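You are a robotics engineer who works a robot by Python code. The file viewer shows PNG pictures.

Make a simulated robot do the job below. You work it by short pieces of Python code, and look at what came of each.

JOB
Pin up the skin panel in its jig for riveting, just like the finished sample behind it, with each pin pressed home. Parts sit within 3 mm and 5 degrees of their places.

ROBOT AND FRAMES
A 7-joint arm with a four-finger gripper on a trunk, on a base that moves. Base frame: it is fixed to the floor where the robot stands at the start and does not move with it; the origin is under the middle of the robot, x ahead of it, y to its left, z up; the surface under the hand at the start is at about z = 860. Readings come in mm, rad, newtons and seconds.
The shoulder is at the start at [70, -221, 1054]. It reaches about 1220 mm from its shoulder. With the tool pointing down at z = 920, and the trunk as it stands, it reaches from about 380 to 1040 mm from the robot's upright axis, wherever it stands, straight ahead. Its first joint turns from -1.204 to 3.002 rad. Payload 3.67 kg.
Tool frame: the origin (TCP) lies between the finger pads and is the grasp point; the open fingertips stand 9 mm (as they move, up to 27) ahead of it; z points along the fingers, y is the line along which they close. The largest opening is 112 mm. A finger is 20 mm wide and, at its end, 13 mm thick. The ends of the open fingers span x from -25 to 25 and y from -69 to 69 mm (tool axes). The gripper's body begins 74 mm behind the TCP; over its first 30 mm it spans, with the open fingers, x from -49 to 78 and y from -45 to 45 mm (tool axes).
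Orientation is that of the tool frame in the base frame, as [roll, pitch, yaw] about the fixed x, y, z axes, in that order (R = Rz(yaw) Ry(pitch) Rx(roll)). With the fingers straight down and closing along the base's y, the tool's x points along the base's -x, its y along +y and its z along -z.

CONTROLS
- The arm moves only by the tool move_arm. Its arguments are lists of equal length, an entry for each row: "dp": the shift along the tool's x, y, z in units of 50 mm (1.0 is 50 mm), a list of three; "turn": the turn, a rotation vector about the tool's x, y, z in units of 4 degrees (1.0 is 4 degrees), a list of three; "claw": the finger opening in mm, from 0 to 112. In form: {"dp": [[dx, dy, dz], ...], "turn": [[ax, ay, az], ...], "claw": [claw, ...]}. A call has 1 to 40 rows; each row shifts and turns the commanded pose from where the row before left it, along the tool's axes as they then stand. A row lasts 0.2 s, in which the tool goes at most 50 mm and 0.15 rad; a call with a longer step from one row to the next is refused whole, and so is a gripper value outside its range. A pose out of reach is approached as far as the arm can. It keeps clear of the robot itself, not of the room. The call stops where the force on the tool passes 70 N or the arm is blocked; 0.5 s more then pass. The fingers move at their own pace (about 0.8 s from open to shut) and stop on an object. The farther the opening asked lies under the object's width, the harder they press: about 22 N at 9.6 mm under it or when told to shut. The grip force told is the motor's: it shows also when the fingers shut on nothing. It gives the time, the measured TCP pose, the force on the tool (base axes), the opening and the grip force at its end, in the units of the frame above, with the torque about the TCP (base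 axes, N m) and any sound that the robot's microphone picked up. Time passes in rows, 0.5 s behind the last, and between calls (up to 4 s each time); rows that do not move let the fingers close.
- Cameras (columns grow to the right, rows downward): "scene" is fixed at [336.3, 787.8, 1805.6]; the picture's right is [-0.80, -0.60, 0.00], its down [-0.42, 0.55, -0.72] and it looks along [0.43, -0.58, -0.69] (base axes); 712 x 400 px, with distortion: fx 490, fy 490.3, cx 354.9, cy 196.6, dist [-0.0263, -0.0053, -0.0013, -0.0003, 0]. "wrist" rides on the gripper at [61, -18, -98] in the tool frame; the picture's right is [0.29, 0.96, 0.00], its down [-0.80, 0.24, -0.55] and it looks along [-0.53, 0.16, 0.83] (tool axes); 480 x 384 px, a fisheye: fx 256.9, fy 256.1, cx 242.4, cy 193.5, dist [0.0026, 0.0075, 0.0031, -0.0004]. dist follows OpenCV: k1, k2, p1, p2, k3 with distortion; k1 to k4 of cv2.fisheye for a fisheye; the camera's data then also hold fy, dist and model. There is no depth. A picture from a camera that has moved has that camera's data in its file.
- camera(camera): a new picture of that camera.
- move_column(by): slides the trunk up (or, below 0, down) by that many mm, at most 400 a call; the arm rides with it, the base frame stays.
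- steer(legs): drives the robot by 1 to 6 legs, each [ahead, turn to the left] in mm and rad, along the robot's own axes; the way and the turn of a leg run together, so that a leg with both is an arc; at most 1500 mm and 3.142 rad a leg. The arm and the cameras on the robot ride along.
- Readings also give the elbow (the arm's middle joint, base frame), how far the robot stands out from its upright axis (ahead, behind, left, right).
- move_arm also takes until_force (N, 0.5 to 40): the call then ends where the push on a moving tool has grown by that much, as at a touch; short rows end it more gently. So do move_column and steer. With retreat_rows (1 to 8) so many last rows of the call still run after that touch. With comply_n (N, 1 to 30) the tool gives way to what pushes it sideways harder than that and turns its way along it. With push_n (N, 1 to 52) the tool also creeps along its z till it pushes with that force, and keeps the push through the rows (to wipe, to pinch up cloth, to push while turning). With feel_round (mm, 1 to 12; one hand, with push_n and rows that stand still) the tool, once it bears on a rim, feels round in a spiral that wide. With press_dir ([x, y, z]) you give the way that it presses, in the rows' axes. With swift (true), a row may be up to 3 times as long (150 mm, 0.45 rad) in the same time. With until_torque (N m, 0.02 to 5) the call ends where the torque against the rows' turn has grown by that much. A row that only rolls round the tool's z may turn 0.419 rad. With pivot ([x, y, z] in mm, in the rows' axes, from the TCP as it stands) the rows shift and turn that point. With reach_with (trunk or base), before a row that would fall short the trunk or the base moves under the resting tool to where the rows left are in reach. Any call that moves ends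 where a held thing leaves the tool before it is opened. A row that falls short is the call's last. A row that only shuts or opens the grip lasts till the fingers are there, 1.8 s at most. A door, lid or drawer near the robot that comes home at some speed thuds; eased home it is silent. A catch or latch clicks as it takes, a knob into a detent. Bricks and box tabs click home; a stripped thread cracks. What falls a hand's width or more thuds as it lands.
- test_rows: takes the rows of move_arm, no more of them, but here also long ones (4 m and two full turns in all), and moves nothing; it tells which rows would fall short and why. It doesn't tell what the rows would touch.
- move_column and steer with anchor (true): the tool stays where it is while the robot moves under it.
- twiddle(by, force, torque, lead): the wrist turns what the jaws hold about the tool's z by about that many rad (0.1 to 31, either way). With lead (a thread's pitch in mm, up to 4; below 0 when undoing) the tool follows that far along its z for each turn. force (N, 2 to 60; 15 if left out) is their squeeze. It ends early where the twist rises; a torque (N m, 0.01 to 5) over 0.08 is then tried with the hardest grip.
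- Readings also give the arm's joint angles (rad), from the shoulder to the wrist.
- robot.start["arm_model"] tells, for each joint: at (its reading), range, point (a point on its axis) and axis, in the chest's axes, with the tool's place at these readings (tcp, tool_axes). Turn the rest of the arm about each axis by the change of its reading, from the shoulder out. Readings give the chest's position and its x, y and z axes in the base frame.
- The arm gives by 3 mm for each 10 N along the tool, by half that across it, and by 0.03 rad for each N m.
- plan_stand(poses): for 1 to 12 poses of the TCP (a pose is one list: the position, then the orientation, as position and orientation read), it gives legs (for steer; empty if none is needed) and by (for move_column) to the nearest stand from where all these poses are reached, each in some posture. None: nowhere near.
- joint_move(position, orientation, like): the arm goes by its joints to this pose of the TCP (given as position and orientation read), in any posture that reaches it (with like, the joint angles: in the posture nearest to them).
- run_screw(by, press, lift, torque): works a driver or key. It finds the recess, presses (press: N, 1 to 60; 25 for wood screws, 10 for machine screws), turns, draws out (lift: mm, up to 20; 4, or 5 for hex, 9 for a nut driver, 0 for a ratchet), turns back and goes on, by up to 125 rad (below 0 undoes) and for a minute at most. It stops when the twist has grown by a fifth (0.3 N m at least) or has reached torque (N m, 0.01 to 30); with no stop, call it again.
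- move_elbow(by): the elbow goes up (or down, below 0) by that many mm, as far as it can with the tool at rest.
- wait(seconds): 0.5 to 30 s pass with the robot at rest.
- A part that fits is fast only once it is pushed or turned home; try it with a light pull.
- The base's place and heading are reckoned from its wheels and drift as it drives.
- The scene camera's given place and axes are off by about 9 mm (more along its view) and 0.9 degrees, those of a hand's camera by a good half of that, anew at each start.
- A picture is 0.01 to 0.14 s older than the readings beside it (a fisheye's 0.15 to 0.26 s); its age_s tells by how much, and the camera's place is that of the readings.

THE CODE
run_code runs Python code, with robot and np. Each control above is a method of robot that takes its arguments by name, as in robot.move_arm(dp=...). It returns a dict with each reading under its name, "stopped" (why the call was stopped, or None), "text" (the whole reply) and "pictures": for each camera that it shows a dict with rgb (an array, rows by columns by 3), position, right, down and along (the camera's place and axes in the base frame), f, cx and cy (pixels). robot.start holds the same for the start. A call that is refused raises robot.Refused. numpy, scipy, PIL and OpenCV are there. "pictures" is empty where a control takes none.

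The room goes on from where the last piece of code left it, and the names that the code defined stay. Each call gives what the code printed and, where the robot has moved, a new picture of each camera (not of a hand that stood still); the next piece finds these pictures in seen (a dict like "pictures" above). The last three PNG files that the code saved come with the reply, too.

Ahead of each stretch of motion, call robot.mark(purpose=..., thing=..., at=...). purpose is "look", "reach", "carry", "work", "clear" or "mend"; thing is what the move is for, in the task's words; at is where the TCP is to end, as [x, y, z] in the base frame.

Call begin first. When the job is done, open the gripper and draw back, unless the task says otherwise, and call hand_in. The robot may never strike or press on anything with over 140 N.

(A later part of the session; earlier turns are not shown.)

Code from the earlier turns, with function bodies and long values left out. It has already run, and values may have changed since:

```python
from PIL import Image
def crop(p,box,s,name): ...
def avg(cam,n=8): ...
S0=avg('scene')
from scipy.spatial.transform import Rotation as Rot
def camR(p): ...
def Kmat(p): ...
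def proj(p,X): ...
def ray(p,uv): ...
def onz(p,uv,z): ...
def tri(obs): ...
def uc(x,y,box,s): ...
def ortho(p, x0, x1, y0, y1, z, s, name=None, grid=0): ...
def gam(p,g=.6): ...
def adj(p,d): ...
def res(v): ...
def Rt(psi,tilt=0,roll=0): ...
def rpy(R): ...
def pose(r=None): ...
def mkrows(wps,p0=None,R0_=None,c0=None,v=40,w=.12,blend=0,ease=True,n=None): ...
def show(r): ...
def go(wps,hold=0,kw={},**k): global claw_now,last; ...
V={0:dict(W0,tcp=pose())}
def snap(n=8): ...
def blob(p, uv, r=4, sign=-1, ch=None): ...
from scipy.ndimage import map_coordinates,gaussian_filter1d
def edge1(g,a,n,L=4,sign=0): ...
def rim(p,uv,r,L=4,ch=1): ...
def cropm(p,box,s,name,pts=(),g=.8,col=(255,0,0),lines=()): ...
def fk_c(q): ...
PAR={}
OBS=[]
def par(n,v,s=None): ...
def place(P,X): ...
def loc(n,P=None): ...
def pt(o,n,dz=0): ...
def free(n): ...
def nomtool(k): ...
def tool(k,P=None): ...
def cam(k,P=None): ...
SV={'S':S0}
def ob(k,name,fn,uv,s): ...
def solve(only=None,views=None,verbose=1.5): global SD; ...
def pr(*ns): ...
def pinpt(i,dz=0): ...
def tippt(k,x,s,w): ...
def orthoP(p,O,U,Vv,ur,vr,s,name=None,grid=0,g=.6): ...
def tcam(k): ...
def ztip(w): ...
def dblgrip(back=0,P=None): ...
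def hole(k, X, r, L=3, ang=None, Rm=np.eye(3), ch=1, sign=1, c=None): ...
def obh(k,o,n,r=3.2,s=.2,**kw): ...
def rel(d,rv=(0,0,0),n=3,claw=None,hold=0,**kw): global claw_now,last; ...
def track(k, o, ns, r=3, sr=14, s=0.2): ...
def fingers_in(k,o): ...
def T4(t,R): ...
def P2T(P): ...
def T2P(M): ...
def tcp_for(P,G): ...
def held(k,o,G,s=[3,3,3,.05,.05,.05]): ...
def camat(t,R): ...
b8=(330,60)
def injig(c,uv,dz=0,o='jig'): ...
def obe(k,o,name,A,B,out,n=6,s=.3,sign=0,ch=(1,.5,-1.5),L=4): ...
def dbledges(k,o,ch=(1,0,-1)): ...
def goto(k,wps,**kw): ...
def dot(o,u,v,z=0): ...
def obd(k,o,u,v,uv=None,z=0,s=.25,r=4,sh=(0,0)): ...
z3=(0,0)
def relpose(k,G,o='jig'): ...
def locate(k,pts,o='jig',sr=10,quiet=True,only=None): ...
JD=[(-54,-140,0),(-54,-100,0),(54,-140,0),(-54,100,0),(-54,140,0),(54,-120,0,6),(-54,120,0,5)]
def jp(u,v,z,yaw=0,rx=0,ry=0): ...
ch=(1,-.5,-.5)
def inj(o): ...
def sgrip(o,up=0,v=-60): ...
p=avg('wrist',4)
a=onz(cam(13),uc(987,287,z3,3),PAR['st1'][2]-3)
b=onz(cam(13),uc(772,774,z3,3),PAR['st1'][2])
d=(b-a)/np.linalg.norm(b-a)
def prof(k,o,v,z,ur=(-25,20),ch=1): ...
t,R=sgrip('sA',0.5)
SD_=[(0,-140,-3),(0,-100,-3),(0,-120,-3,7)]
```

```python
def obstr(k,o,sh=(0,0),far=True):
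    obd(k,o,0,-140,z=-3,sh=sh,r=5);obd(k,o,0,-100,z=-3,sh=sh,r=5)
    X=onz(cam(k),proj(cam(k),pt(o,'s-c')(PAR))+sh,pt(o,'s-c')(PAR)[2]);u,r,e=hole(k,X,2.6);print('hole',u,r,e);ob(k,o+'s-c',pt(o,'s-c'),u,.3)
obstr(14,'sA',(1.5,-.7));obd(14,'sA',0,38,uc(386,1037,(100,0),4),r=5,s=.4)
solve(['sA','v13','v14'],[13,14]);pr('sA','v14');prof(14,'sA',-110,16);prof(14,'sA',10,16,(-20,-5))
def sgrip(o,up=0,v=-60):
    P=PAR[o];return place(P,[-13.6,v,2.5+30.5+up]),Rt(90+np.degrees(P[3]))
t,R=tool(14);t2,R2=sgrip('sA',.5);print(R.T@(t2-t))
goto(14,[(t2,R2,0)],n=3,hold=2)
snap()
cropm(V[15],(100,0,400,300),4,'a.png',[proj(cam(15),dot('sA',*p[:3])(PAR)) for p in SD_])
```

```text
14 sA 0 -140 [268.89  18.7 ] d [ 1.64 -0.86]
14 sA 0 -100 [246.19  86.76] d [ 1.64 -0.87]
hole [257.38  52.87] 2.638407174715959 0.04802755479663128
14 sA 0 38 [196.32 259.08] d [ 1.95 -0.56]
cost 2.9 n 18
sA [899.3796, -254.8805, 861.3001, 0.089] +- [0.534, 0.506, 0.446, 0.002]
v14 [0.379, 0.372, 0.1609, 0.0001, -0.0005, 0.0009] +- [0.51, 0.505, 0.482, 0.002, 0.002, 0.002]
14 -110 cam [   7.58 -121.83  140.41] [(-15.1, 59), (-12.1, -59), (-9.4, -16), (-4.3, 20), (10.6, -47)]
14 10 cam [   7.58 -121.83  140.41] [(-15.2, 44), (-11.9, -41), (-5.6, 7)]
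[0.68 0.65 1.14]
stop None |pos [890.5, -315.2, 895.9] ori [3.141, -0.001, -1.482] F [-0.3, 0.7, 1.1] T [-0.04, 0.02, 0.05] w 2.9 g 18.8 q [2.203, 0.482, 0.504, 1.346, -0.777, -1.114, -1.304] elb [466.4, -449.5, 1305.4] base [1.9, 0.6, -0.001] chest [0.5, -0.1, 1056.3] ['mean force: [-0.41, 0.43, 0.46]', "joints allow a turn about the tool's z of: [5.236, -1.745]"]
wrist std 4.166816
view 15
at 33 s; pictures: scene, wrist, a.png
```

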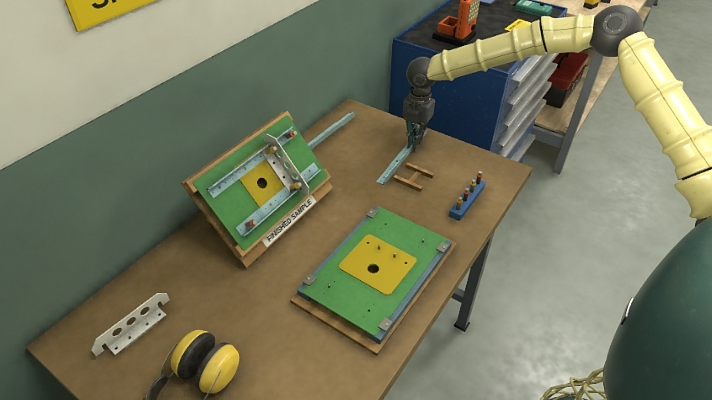

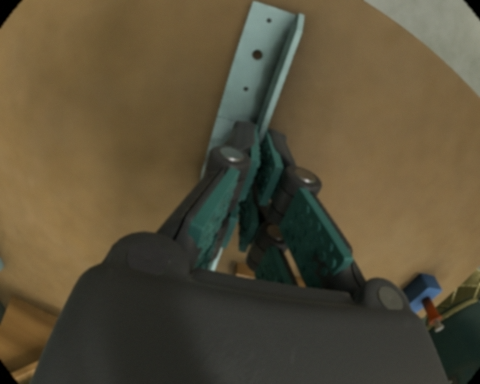

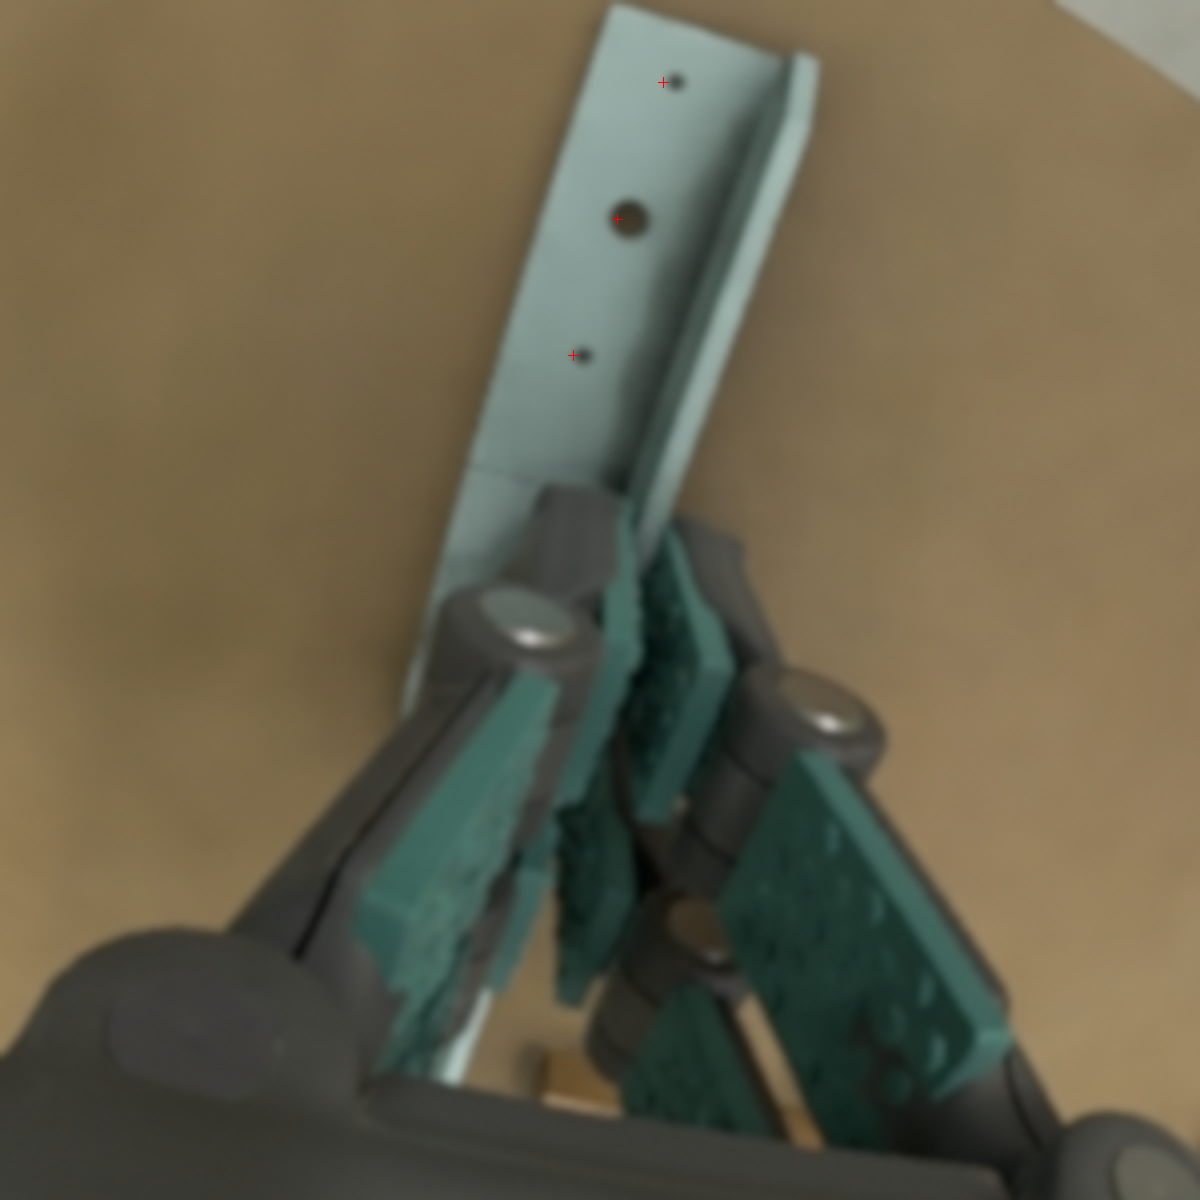

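```python
def obweb(k,o):
    c=cam(k);E=[];ds=[]
    for v in (-130,-120,-110,-100,14,19,24):
        a=proj(c,place(PAR[o],[-15.1,v,16]));b=proj(c,place(PAR[o],[-15.1,v+1,16]))-a;n=np.array([b[1],-b[0]])/np.linalg.norm(b)
        e,st=edge1(c['f32'][...,2],a,n,3,-1);E.append(e);ds.append((e-a)@n)
    print('web',np.array(ds));ob(k,o+'web',lambda P:place(P[o],np.array([[-15.1,-100,16],[-15.1,100,16]])),E,.4)
obstr(15,'sA',(3,0));solve(['v15'],[15]);obweb(15,'sA');solve(['v15'],[15]);pr('v15')
G=np.linalg.inv(T4(*tool(15)))@P2T(PAR['sA']);print(np.round(G,4).tolist())
robot.mark(purpose='carry',thing='first stringer',at=tcp_for(jp(-54,0,6),G)[0].tolist())
t,R=tool(15)
goto(15,[(t+[0,0,75],R),tcp_for(jp(-48,-15,58),G),tcp_for(jp(-54,0,27),G)],v=34,blend=1)
snap();held(16,'h16',G,[1,1,1,.01,.01,.005])
cropm(V[16],(0,0,480,384),3,'a.png',[proj(cam(16),dot('h16',*p[:3])(PAR)) for p in SD_]+[proj(cam(16),dot('jig',54,v)(PAR)) for v in(-140,-120,-100)])
SV['S16']=avg('scene',4);crop(gam(SV['S16'],.8),(290,190,480,350),7,'b.png')
```

```text
15 sA 0 -140 [268.5   20.06] d [ 3.13 -0.18]
15 sA 0 -100 [245.36  88.48] d [2.4  0.16]
hole [256.87  54.38] 2.6225945038293252 0.03443187606559408
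cost 3.4 n 6
web [ 0.24  0.22  0.11  0.11 -0.18 -0.33 -0.35]
cost 3.9 n 13
v15 [1.1901, 0.5256, -0.6811, 0.0001, -0.0007, -0.0025] +- [0.111, 0.112, 0.454, 0.002, 0.002, 0.001]
[[0.0024, -1.0, -0.0005, -60.2698], [-1.0, -0.0024, 0.0002, -13.4063], [-0.0002, 0.0005, -1.0, 33.9669], [0.0, 0.0, 0.0, 1.0]]
stop None |pos [643.3, 101.2, 951.4] ori [-3.14, 0.002, -1.556] F [0.0, 0.2, -0.7] T [-0.09, -0.04, 0.02] w 2.9 g 19.2 q [2.477, 0.044, 0.737, 1.831, -0.597, -0.895, -0.585] elb [413.1, -217.3, 1448.8] base [1.9, 0.6, -0.001] chest [0.5, 0.2, 1055.8] ["joints allow a turn about the tool's z of: [1.571, -2.793]"]
wrist std 4.330398
view 16
scene std 0.61837626
at 37 s; pictures: scene, wrist, a.png, b.png
```

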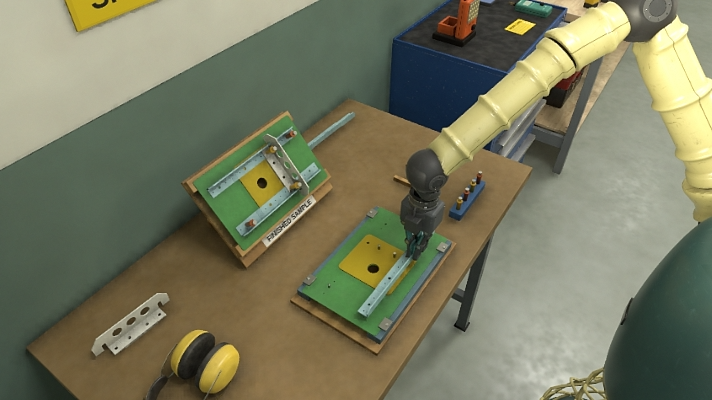

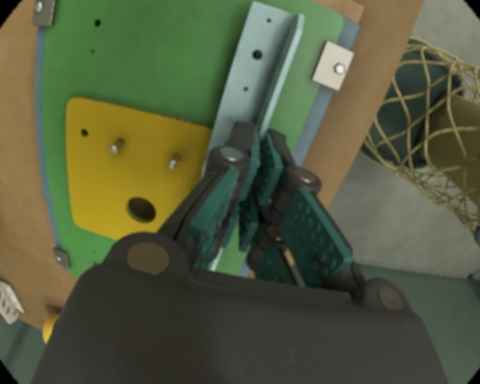

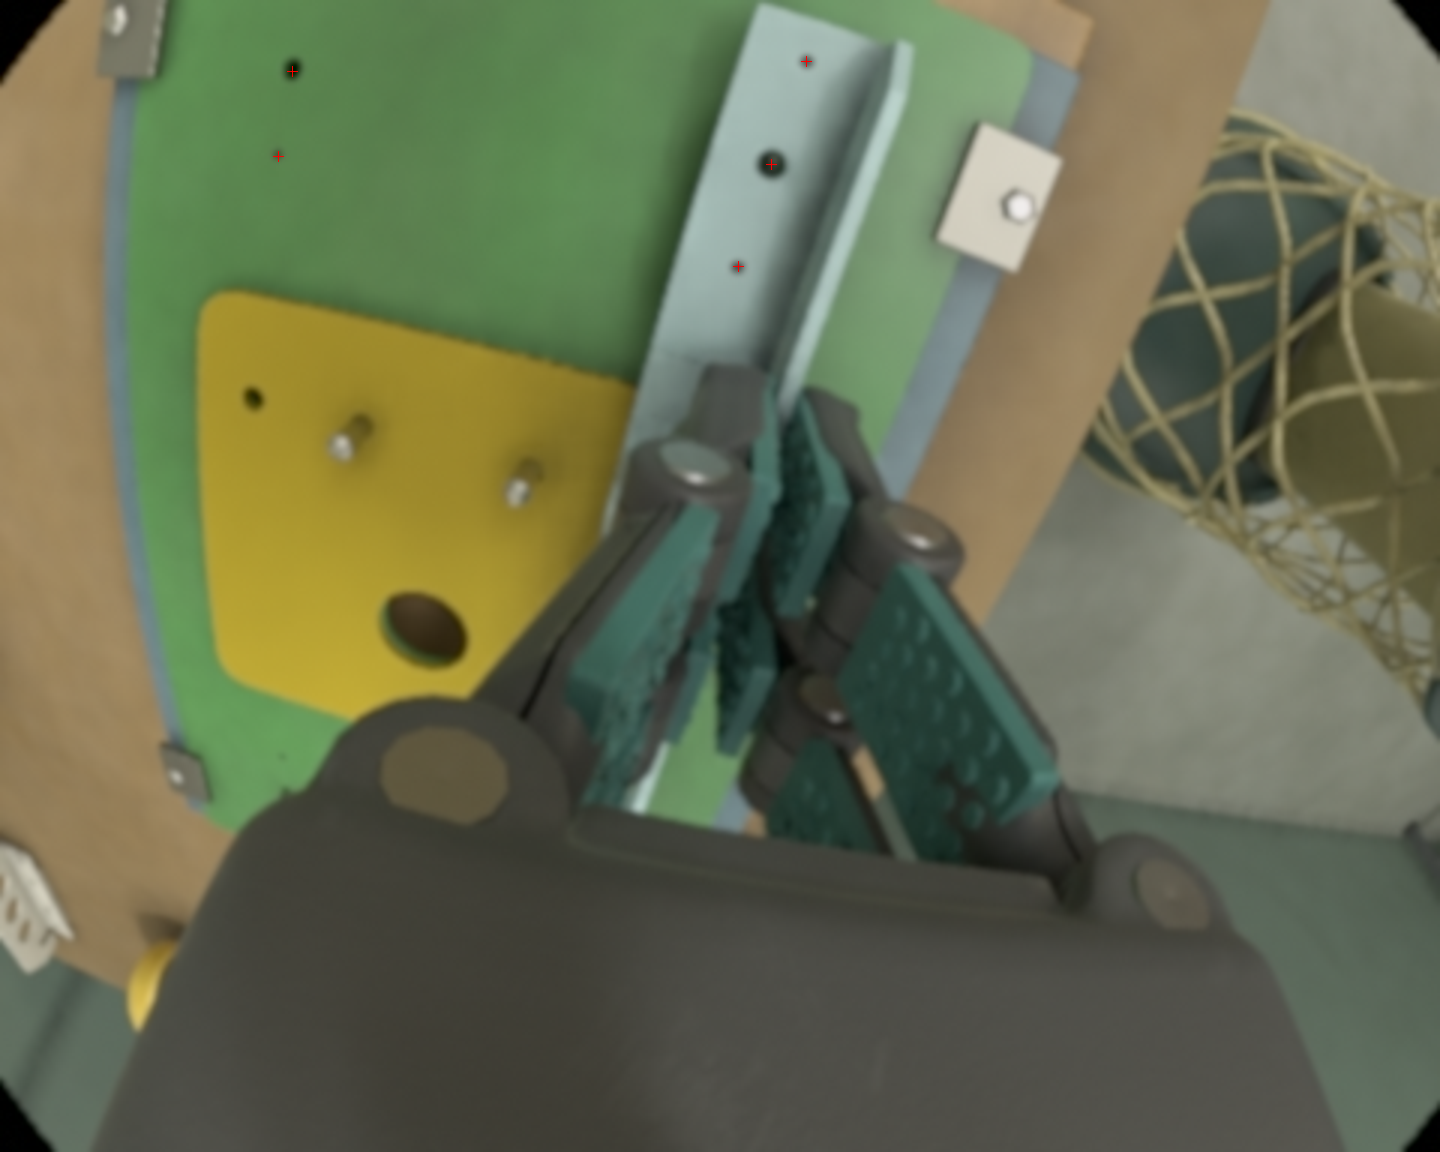

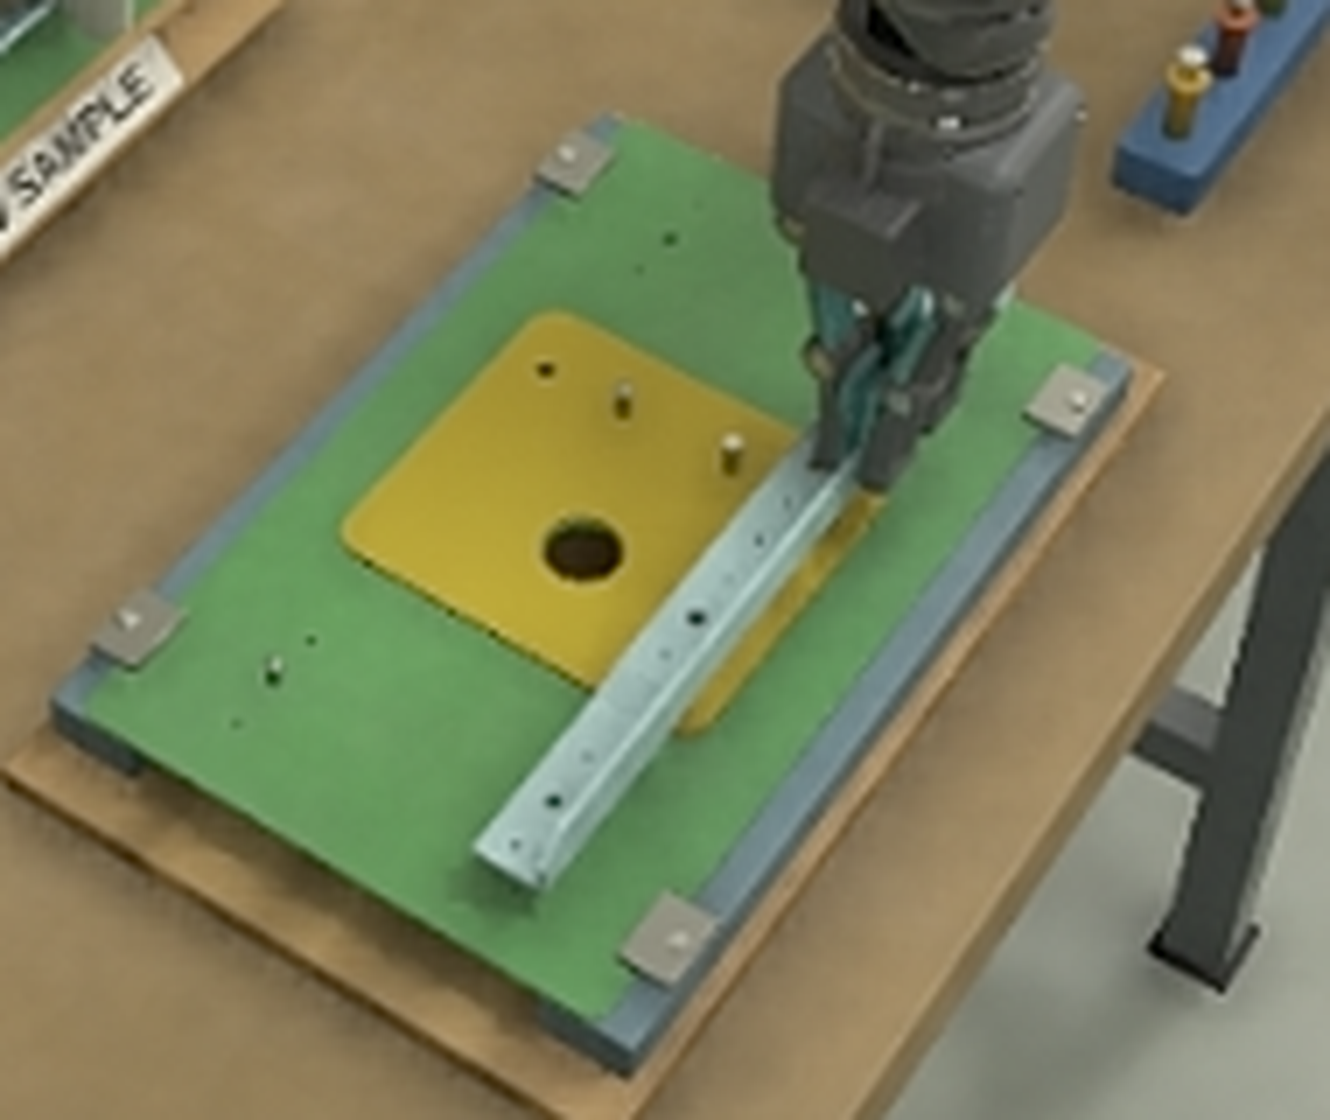

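```python
GR=(-.5,1,-.5);YL=(1,-.5,-.5)
def medge(k,o,A,B,out,ch,sign=-1,n=5,L=5):
    obe(k,o,'tmp',A,B,out,n,sign=sign,ch=ch,L=L);q=OBS.pop();return injig(cam(k),q[3],A[2],o).mean(0)
for k in (9,11,12):
    print(medge(k,'jig',[-100,-80,0],[-100,90,0],[-1,0,0],GR),medge(k,'jig',[-60,-160,0],[80,-160,0],[0,-1,0],GR),medge(k,'jig',[-60,160,0],[50,160,0],[0,1,0],GR))
for k,q,s in ((8,(345,62),5),(12,(467,8),3),(16,(1018,206),3),(9,(417,8),3)): pass
for nm,oo in {'clNR_in_a':[(8,uc(259,58,b8,5)),(9,uc(350,54,z3,3)),(12,uc(411,48,z3,3)),(16,uc(980,122,z3,3))],'clNR_in_b':[(8,uc(354,163,b8,5)),(9,uc(455,68,z3,3)),(12,uc(501,59,z3,3)),(16,uc(936,238,z3,3))]}.items():
    X,e=tri([(cam(k),u) for k,u in oo]);print(nm,(X-PAR['jig'][:3])@P2T(PAR['jig'])[:3,:3],e)
```

```text
9 jig tmp [-0.02 -0.08 -0.13 -0.18 -0.18]
9 jig tmp [3.75 3.77 3.7  3.7  3.66]
9 jig tmp [2.73 2.81 2.7  2.51 2.36]
[-99.9    4.98   0.  ] [  10.34 -163.59    0.  ] [ -4.81 164.39   0.  ]
11 jig tmp [ 0.18  0.06 -0.07 -0.17 -0.24]
11 jig tmp [3.88 3.84 3.8  3.73 3.64]
11 jig tmp [2.63 2.67 2.52 2.42 2.2 ]
[-99.95   4.97   0.  ] [  10.43 -163.55    0.  ] [ -4.76 164.22   0.  ]
12 jig tmp [ 0.09  0.08 -0.   -0.08 -0.03]
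12 jig tmp [3.72 3.7  3.68 3.7  3.6 ]
12 jig tmp [2.89 2.86 2.78 2.58 2.57]
[-100.01    4.99    0.  ] [  10.09 -163.83    0.  ] [ -5.05 164.47   0.  ]
clNR_in_a [ -92.79 -143.76    2.16] [array([-0.3,  0. ]), array([-0.1, -0. ]), array([-0.4, -0.2]), array([-0.2,  0.9])]
clNR_in_b [ -92.85 -116.29    2.93] [array([-0.5, -0.1]), array([-0.5, -0.4]), array([-0.3,  0.2]), array([-0.1,  1.4])]
at 37 s; pictures: none, as the robot has not moved
```

```python
def locN(k,sg=1,dj='dj',o='jig'):
    # sg=1: near stringer in hand, sg=-1: far one (the jig is the same turned by half a turn)
    if sg==1:
        obd(k,o,54,-100,r=4);obd(k,dj,54,-38,r=6,s=.5)
        solve(['v%d'%k],[k])
        if proj(cam(k),dot(o,54,-120)(PAR))[1]>6: obd(k,o,54,-120,r=6,s=.4)
    obe(k,o,'en',[-100*sg,-105*sg,0],[-100*sg,-62*sg,0],[-sg,0,0],4,sign=-1,ch=GR,L=5)
    obe(k,o,'ef',[100*sg,-100*sg,0],[100*sg,80*sg,0],[sg,0,0],6,sign=-1,ch=GR)
    obe(k,dj,'ef',[72*sg,-50,0],[72*sg,50,0],[sg,0,0],5,sign=-1,ch=YL)
    obe(k,dj,'el',[58*sg,65*sg,0],[25*sg,65*sg,0],[0,sg,0],3,sign=-1,ch=YL)
    solve(['v%d'%k],[k]);pr('v%d'%k)
def srep(k,sg=1):
    P=relpose(k,G);print('rel',np.round(P,4).tolist(),'dowel hole',place(P,[0,-120,0])-[-54*sg,-120*sg,0],'pin hole',place(P,[0,120,0])-[-54*sg,120*sg,0])
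locN(16);obstr(16,'h16');obweb(16,'h16');solve(['h16'],[16]);G=np.linalg.inv(T4(*tool(16)))@P2T(PAR['h16']);srep(16)
for v,z in((120,-3),(38,0)):
    p=proj(cam('S16'),place(PAR['h16'],[0,v,z]));print('scene d',blob(SV['S16'],p,2)-p)
for n in('NL','NM','FM'): p=proj(cam('S'),pt('jig',n)(PAR));print('scene jig d',blob(S0,p,2)-p)
goto(16,[tcp_for(jp(-54,0,18),G)],n=3)
snap();locN(17);srep(17)
cropm(V[17],(225,10,305,100),10,'a.png',[proj(cam(17),pt('jig','NR','dh2')(PAR))],g=.7)
```

```text
16 jig 54 -100 [92.08 51.02] d [-0.41 -0.73]
16 dj 54 -38 [ 84.1  132.26] d [-0.18 -1.01]
cost 0.7 n 4
16 jig 54 -120 [97.16 22.59] d [ 0.52 -0.14]
16 jig en [0.68 0.56 0.32 1.88]
16 jig ef [-0.21 -0.24 -0.14 -0.22 -0.18 -0.19]
16 dj ef [ 0.31  0.13  0.17  0.05 -0.09]
16 dj el [-0.41 -0.42 -0.42]
cost 7.7 n 24
  res 16 jigen [-0.09 -0.01  0.18 -1.4 ]
v16 [-0.1779, 0.4032, -0.181, 0.0005, -0.0021, -0.0009] +- [0.204, 0.266, 0.239, 0.002, 0.001, 0.001]
16 h16 0 -140 [268.46  20.06] d [-0.14  0.86]
16 h16 0 -100 [245.37  88.56] d [-0.24  0.97]
hole [256.83  54.29] 2.5208712049832553 0.049350379967580314
web [ 0.06  0.05 -0.01  0.09  0.31  0.21  0.12]
cost 7.4 n 37
  res 16 jigen [-0.09 -0.01  0.18 -1.4 ]
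rel [-54.0091, -0.3772, 26.4733, -0.0015, 0.0011, -0.0002] dowel hole [-0.19 -0.38 26.34] pin hole [ 0.17 -0.38 26.61]
scene d [-0.15  0.18]
scene d [-0.14  0.14]
scene jig d [ 0.05 -0.06]
scene jig d [ 0.07 -0.14]
scene jig d [-0.16 -0.03]
stop None |pos [644.8, 102.9, 943.5] ori [-3.14, 0.002, -1.556] F [0.2, -0.7, -1.2] T [-0.07, 0.06, -0.03] w 2.9 g 18.9 q [2.468, 0.037, 0.731, 1.831, -0.6, -0.885, -0.583] elb [414.6, -216.6, 1444.2] base [1.9, 0.6, -0.001] chest [0.7, 0.3, 1055.8] ["joints allow a turn about the tool's z of: [1.571, -2.793]"]
wrist std 5.8599253
view 17
17 jig 54 -100 [88.18 51.74] d [0.34 0.43]
17 dj 54 -38 [ 80.58 135.46] d [ 0.62 -0.53]
cost 1.2 n 4
17 jig 54 -120 [93.14 22.32] d [0.4  0.11]
17 jig en [-0.96 -0.99 -1.04 -0.18]
17 jig ef [-0.54 -0.59 -0.54 -0.51 -0.4  -0.49]
17 dj ef [ 0.09 -0.02 -0.15 -0.33 -0.35]
17 dj el [-1.19 -1.27 -1.39]
cost 7.3 n 24
  res 17 jigen [ 0.04  0.09  0.14 -0.7 ]
v17 [-0.4217, -0.368, 1.2436, 0.0012, -0.0023, 0.0003] +- [0.194, 0.26, 0.228, 0.002, 0.001, 0.001]
rel [-53.3308, -0.1837, 20.2553, -0.0024, 0.0012, -0.0011] dowel hole [ 0.38 -0.18 20.11] pin hole [ 0.96 -0.18 20.4 ]
at 38 s; pictures: scene, wrist, a.png
```

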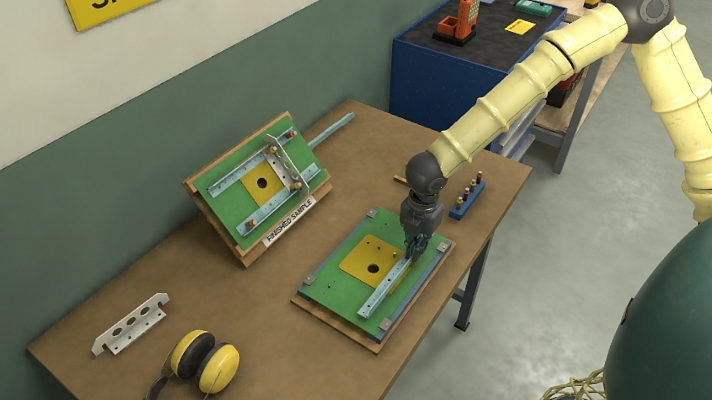

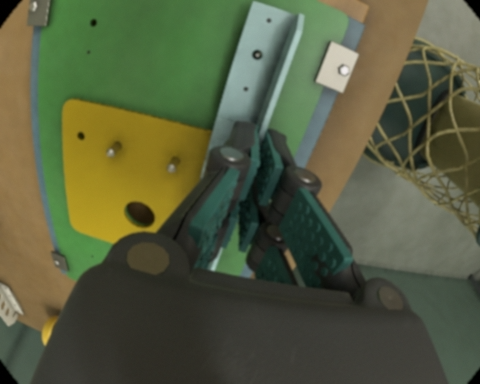

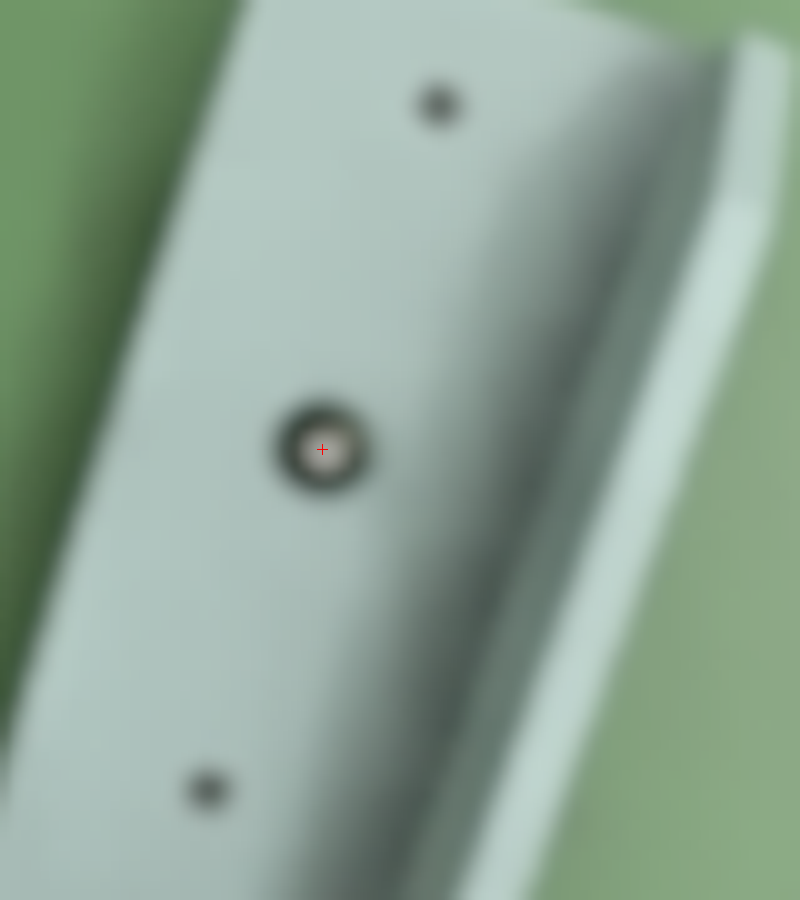

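```python
goto(17,[tcp_for(jp(-54,0,17),G),tcp_for(jp(-54,0,2.5),G)],n=8,ease=False,kw=dict(until_force=5))
snap();locN(18);srep(18)
held(18,'h18',G,[1,1,1,.01,.01,.005]);obstr(18,'h18');obweb(18,'h18')
SV['S18']=avg('scene',4)
for v,z in((120,-3),(38,0)):
    p=proj(cam('S18'),place(PAR['h18'],[0,v,z]));print('scene d',blob(SV['S18'],p,2)-p, injig(cam('S18'),blob(SV['S18'],p,2),6+z))
cropm(V[18],(225,10,305,100),10,'a.png',[proj(cam(18),pt('jig','NR','dh2')(PAR))],g=.7)
crop(gam(SV['S18'],.8),(330,240,430,340),11,'b.png')
```

```text
stop stopped in row 8: the force on the tool changed by as much as was asked; the commanded pose now lies on the row's line, as far along as the tool got |pos [643.3, 102.2, 931.0] ori [-3.14, 0.002, -1.556] F [-0.6, 0.4, 1.5] T [0.27, 0.05, 0.01] w 2.9 g 19.0 q [2.457, 0.028, 0.721, 1.838, -0.606, -0.864, -0.578] elb [419.2, -212.6, 1440.3] base [1.9, 0.6, -0.001] chest [0.4, 0.3, 1055.8] ["joints allow a turn about the tool's z of: [1.571, -2.793]", "stopped in row 8: the force on the tool changed by as much as was asked; the commanded pose now lies on the row's line, as far along as the tool got"]
wrist std 4.3096633
view 18
18 jig 54 -100 [76.38 53.69] d [-0.47  0.77]
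18 dj 54 -38 [ 70.35 142.61] d [-0.09  0.47]
cost 0.4 n 4
18 jig 54 -120 [81.21 22.1 ] d [ 0.47 -0.17]
18 jig en [1.22 1.01 0.95 1.58]
18 jig ef [-0.19 -0.17 -0.15 -0.11 -0.08 -0.2 ]
18 dj ef [ 0.35  0.13 -0.04 -0.15 -0.05]
18 dj el [-0.23 -0.25 -0.53]
cost 5.5 n 24
  res 18 jigen [-0.14 -0.   -0.01 -0.7 ]
v18 [0.2165, -0.3967, -0.5115, 0.0005, -0.0022, -0.0002] +- [0.176, 0.246, 0.215, 0.002, 0.001, 0.001]
rel [-53.5708, -0.3045, 6.7211, -0.0023, 0.0018, -0.0009] dowel hole [ 0.15 -0.3   6.5 ] pin hole [ 0.71 -0.31  6.94]
18 h18 0 -140 [268.55  20.1 ] d [0.14 0.06]
18 h18 0 -100 [245.45  88.63] d [-0.    0.16]
hole [257.33  54.83] 3.259111842030034 0.09292504762686422
web [-0.05 -0.07 -0.13  0.05  0.03 -0.07 -0.12]
scene std 0.61797357
scene d [0.18 0.24] [-53.62 119.46   3.  ]
scene d [ 0.33 -0.38] [-53.26  35.85   6.  ]
at 40 s; pictures: scene, wrist, a.png, b.png
```

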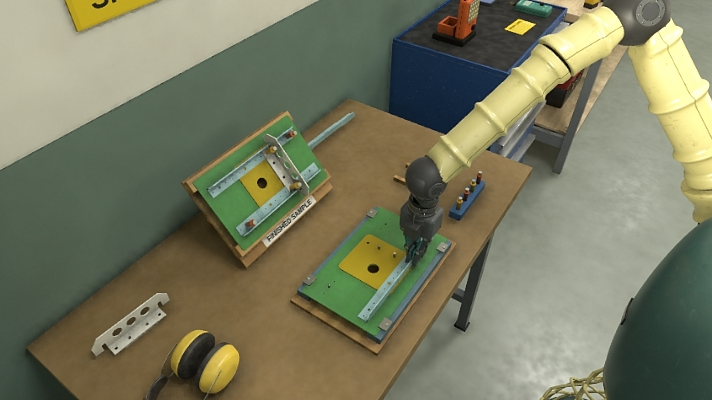

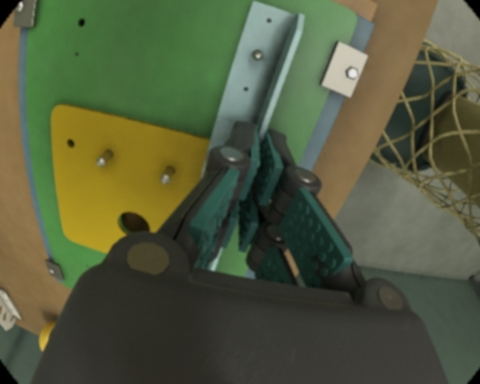

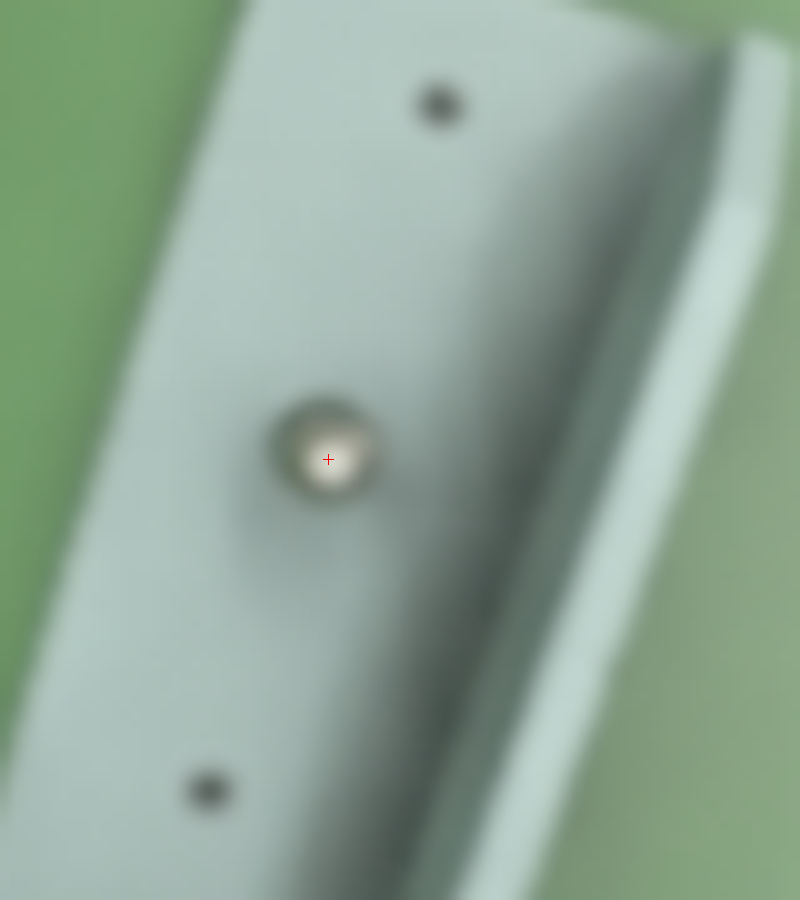

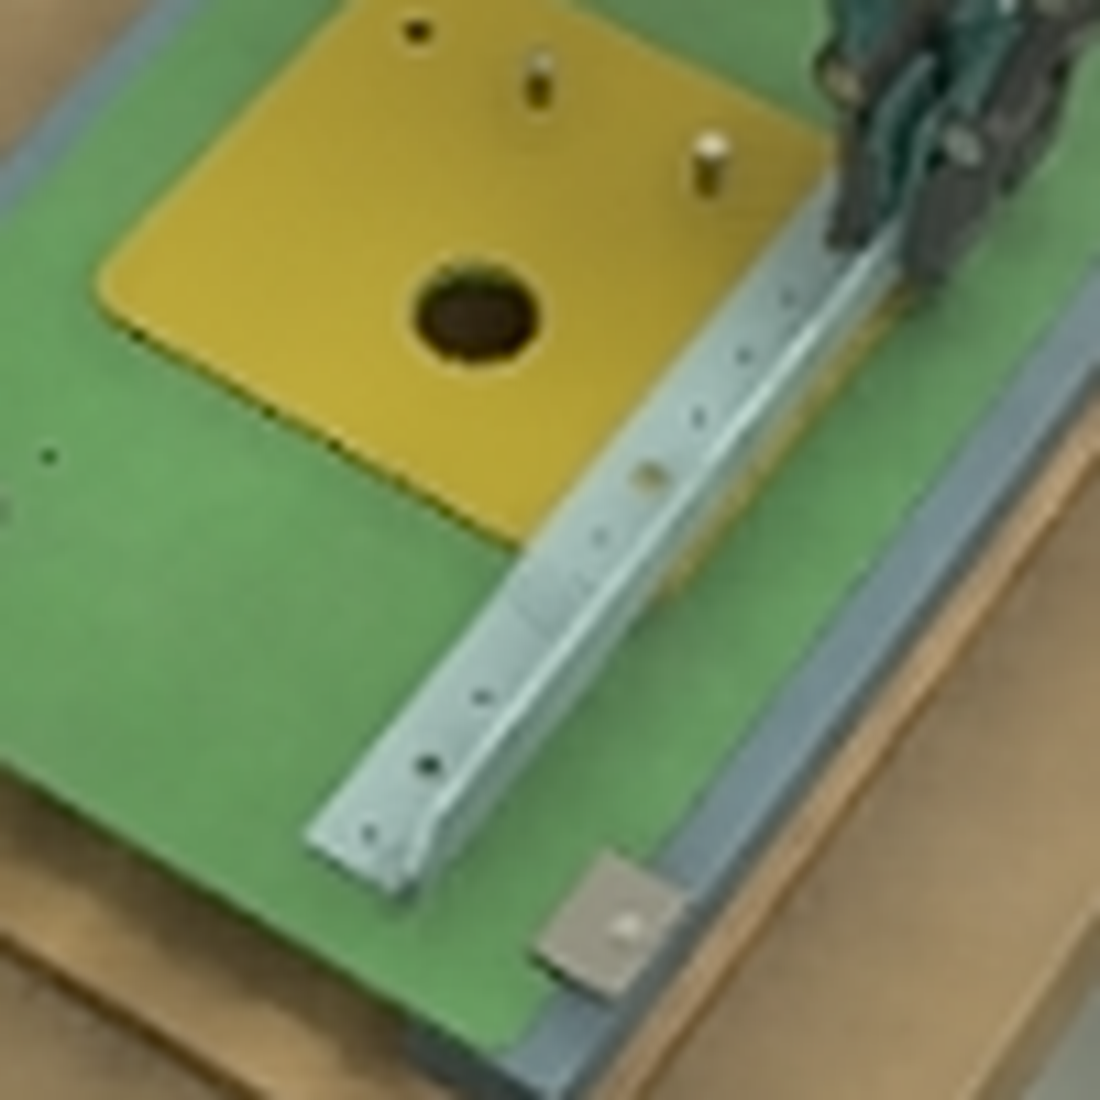

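```python
t,R=pose();robot.mark(purpose='clear',thing='first stringer',at=(t+[0,0,45]).tolist())
last=robot.move_arm(dp=[[0,0,0]]*3+[[0,0,-a/50] for a in (5,12,16,12)],turn=[[0,0,0]]*7,claw=[14,26,30,30,30,30,30]);claw_now=30.;show(last)
snap();locN(19)
par('sN',jp(-54,0,6)[:4],[2,2,.3,.02]);obd(19,'sN',0,-140,z=-3);obd(19,'sN',0,-100,z=-3)
for v in(19,56,100):obd(19,'sN',0,v,z=0 if v<70 else -3,r=3)
solve(['sN'],[19]);print(inj('sN'))
cropm(V[19],(0,0,480,384),3,'a.png',[proj(cam(19),dot('sN',0,v,0 if abs(v)<70 else -3)(PAR)) for v in(-140,-100,-56,-19,0,19,56,100)])
def emu(stand,wps,dz=0):
    Rb=Rot.from_euler('z',stand[2]).as_matrix();b=np.array([stand[0],stand[1],dz])
    return robot.test_rows(**mkrows([(Rb.T@(np.array(p)-b),Rb.T@R) for p,R in wps],v=130,w=.4,ease=False))['text']
for st in ((66,220,.78),(38,125,1.28),(99,271,.52)):
    print(st,emu(st,[([900,-180,1020],Rt(90)),([1135,-245,960],Rt(90)),([1135,-245,890],Rt(90)),([1100,-245,990],Rt(90)),([800,-150,990],Rt(20)),([776,224,930],Rt(-90)),([800,450,1020],Rt(0)),([1062,608,1000],Rt(87)),([1062,608,900],Rt(87))]))
    print(emu(st,[([710,110,990],Rt(0)),([710,110,930],Rt(0)),([646,-125,990],Rt(0)),([646,-250,915],Rt(0)),([656,125,990],Rt(0)),([656,125,945],Rt(90)),([654,283,945],Rt(0))]))
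```

```text
stop None |pos [642.9, 104.1, 978.2] ori [3.135, -0.004, -1.555] F [-0.2, -0.5, -1.0] T [0.05, -0.01, -0.01] w 30.2 g 0.1 q [2.501, 0.051, 0.75, 1.81, -0.569, -0.949, -0.604] elb [402.9, -220.9, 1454.7] base [1.9, 0.6, -0.001] chest [0.5, 0.3, 1055.8] ["joints allow a turn about the tool's z of: [1.745, -2.793]"]
wrist std 4.968209
view 19
19 jig 54 -100 [108.65  47.73] d [-0.15  0.96]
19 dj 54 -38 [ 98.94 120.93] d [0.17 0.82]
cost 0.5 n 4
19 jig 54 -120 [113.55  22.72] d [0.3  0.01]
19 jig en [ 0.75  0.48  0.54 -0.93]
19 jig ef [-0.22 -0.3  -0.22 -0.26 -0.38 -0.29]
19 dj ef [ 0.22  0.2   0.09  0.   -0.05]
19 dj el [-0.29 -0.3  -0.25]
cost 5.9 n 24
  res 19 jigen [-0.51 -0.27 -0.36  1.08]
v19 [0.1341, -0.719, -0.0853, 0.0006, -0.0009, 0.0001] +- [0.242, 0.294, 0.271, 0.002, 0.002, 0.001]
19 sN 0 -140 [261.52  24.81] d [ 0.23 -0.42]
19 sN 0 -100 [244.19  76.69] d [-0.07 -0.3 ]
19 sN 0 19 [156.88 375.33] d [-48.75 166.9 ]
19 sN 0 56 [197.6  237.05] d [-0.42  0.07]
19 sN 0 100 [194.27 296.63] d [ 2.91 34.17]
cost 2010.6 n 34
  res 19 jigen [-0.51 -0.27 -0.36  1.08]
  res 19 sN_0_19 [  48.62 -166.53]
  res 19 sN_0_100 [ -3.02 -33.76]
[-53.9391, -0.1046, 6.7226, 0.0003, 0.0, 0.0]
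(66, 220, 0.78) every row is in reach
every row is in reach
(38, 125, 1.28) would fall short: row 4, 5, 6, 7, 8, 9, 10, 11, 16, 17 (row 4: joint 1, 4 at its end (1 is at the shoulder); short by 96.0 mm and 0.105 rad; another posture of the arm reaches the last pose; with reach_with the robot looks for a place from which the rows are in reach)
would fall short: row 4, 5, 6, 7, 8, 9, 10, 11, 12, 13, 14, 15, 16 (row 4: joint 1, 4 at its end (1 is at the shoulder); short by 48.0 mm and 0.14 rad; another posture of the arm reaches the last pose; with reach_with the robot looks for a place from which the rows are in reach)
(99, 271, 0.52) every row is in reach
every row is in reach
at 42 s; pictures: scene, wrist, a.png
```

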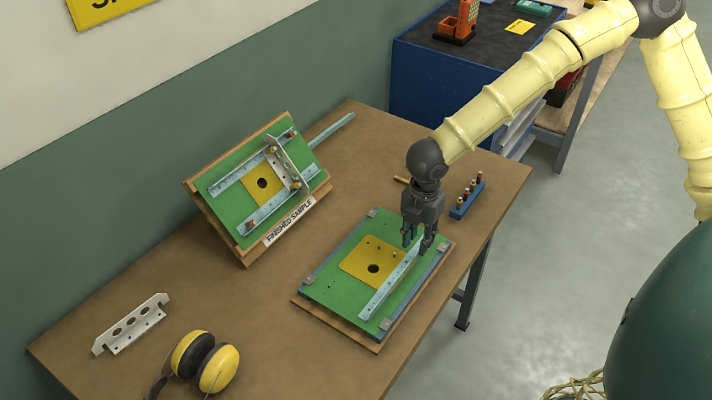

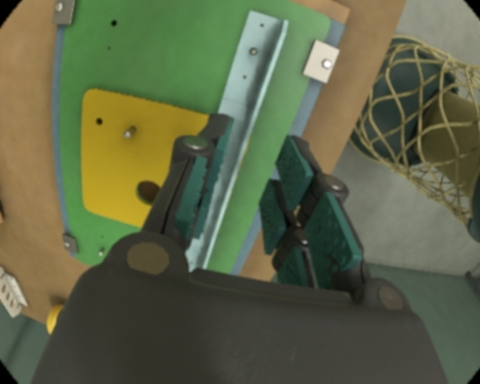

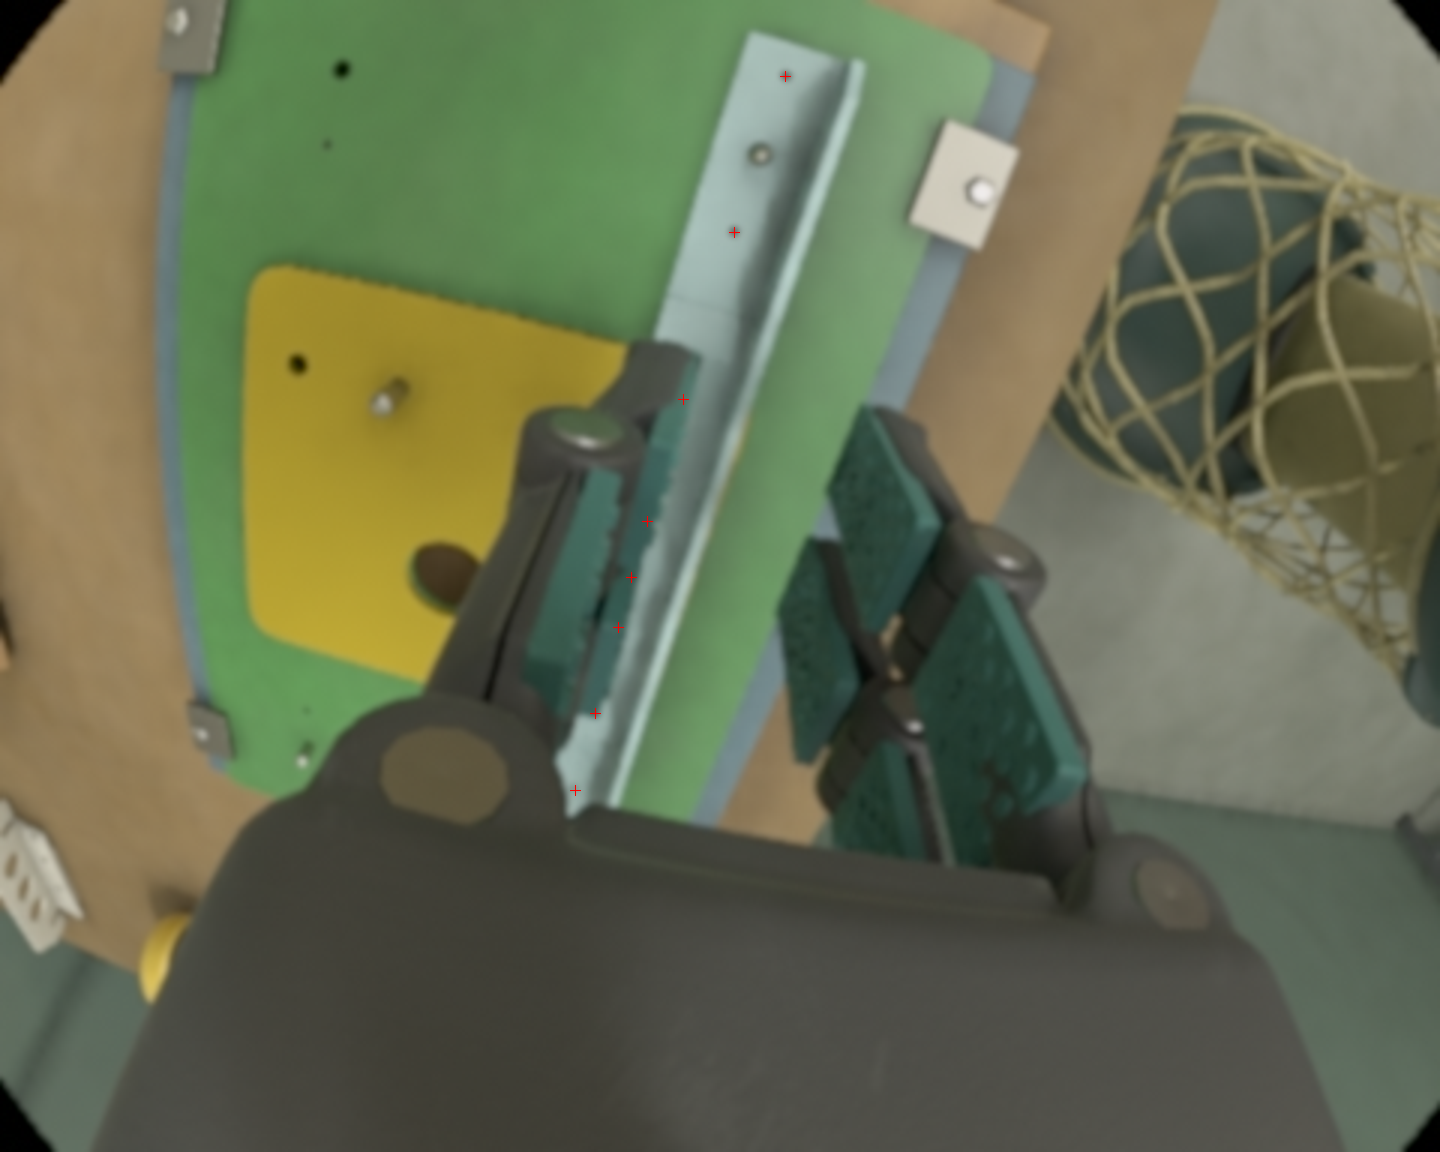

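```python
OBS[:]=[o for o in OBS if not(o[0]==19 and o[1] in('sN_0_19','sN_0_56','sN_0_100'))]
def track_base(legs,n=6):
    x=y=h=0;out=[]
    for a,t in legs:
        for i in range(n):
            x+=a/n*np.cos(h+t/n/2);y+=a/n*np.sin(h+t/n/2);h+=t/n;out.append((x,y,h))
    return out
def sh(s): return np.array(s[:2])+Rot.from_euler('z',s[2]).as_matrix()[:2,:2]@[70,-221]
for legs in ([[0,1.275],[257,0],[0,-.625]],[[-60,1.1],[290,0],[0,-.35]]):
  tb=track_base(legs);print(legs,np.array(tb[-1]),sh(tb[-1]))
  for A_ in ([820,-30,1020],[920,-120,1020]):
    wps=[(A_,Rt(90))]
    def tr(s,p,R): Rb=Rot.from_euler('z',s[2]).as_matrix();return Rb.T@(np.array(p)-[s[0],s[1],0]),Rb.T@R
    wps+=[tr(s,A_,Rt(90)) for s in tb]+[tr(tb[-1],[1000,-230,1000],Rt(90)),tr(tb[-1],[1135,-245,895],Rt(90))]
    print(A_,robot.test_rows(**mkrows(wps,v=80,w=.3,ease=False))['text'])
c=cam(13);print(onz(c,[uc(28,120,z3,3)],858),onz(c,[uc(97,127,z3,3),uc(140,818,z3,3)],855))
```

```text
[[0, 1.275], [257, 0], [0, -0.625]] [ 74.92 245.84   0.65] [264.39 112.27]
[820, -30, 1020] every row is in reach
[920, -120, 1020] every row is in reach
[[-60, 1.1], [290, 0], [0, -0.35]] [ 82.86 228.6    0.75] [284.72 114.62]
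[820, -30, 1020] every row is in reach
[920, -120, 1020] every row is in reach
[1169.31 -346.21  858.  ] [[1142.62 -346.8   855.  ]
 [1146.45  -44.63  855.  ]]
at 42 s; pictures: scene, wrist
```

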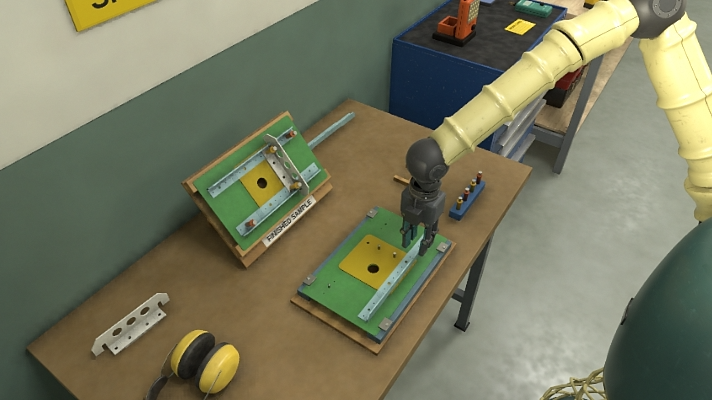

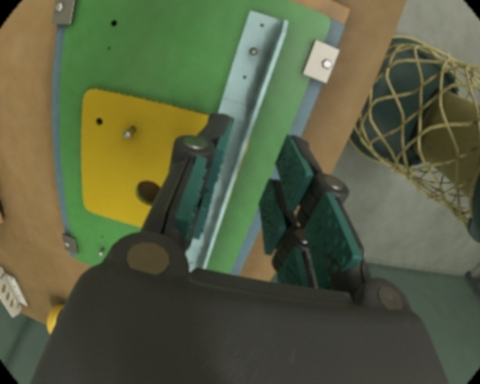

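```python
robot.mark(purpose='reach',thing='second stringer',at=[1144,-258,895])
go([([840,-60,1020],Rt(90),40)],v=42)
snap()
last=robot.steer(legs=[[0,1.265],[256,0],[0,-.615]],anchor=True);show(last);print(last['text'])
snap()
JL=[(54,-140),(54,-120),(54,-100),(54,100),(54,140)]
for k,n in((20,'a.png'),(21,'b.png')): cropm(V[k],(0,0,480,384),3,n,[proj(cam(k),dot('jig',*p)(PAR)) for p in JL]+[proj(cam(k),pinpt(i)(PAR)) for i in(1,2)])
```

```text
stop None |pos [841.1, -59.7, 1022.1] ori [-3.136, 0.002, -1.57] F [0.6, -0.1, -0.2] T [0.04, -0.05, -0.02] w 38.8 g 0.0 q [2.347, 0.211, 0.637, 1.414, -0.627, -1.183, -0.946] elb [457.8, -308.4, 1393.8] base [1.9, 0.6, -0.001] chest [0.4, 0.2, 1056.1] ["joints allow a turn about the tool's z of: [2.967, -2.269]"]
wrist std 4.3724933
view 20
stop None |pos [841.6, -70.3, 1020.4] ori [-3.136, 0.003, -1.576] F [0.5, -0.1, -0.7] T [-0.01, 0.0, -0.02] w 38.8 g 0.0 q [2.813, 0.757, 0.098, 1.763, -0.827, -1.171, -0.787] elb [496.6, -368.4, 1402.9] base [-2.2, -0.4, 0.557] chest [1.1, -0.3, 1055.9] ['cut short: leg 1']
t: 49.7
position: [841.6, -70.3, 1020.4]
orientation: [-3.136, 0.003, -1.576]
force: [0.5, -0.1, -0.7]
ft_torque: [-0.01, 0.0, -0.02]
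width: 38.8
grip_force: 0.0
joint angles: [2.813, 0.757, 0.098, 1.763, -0.827, -1.171, -0.787]
elbow: [496.6, -368.4, 1402.9]
trunk travel left (down, up): [-503.0, 337.0]
robot x, y, heading: [-2.2, -0.4, 0.557]
stands out: [732.0, 280.0, 300.0, 667.0]
chest position: [1.1, -0.3, 1055.9]
chest axes: [[0.8482, 0.5296, -0.0003], [-0.5296, 0.8482, 0.001], [0.0008, -0.0007, 1.0]]
cut short: leg 1
wrist std 3.2858596
view 21
at 50 s; pictures: scene, wrist, a.png, b.png
```

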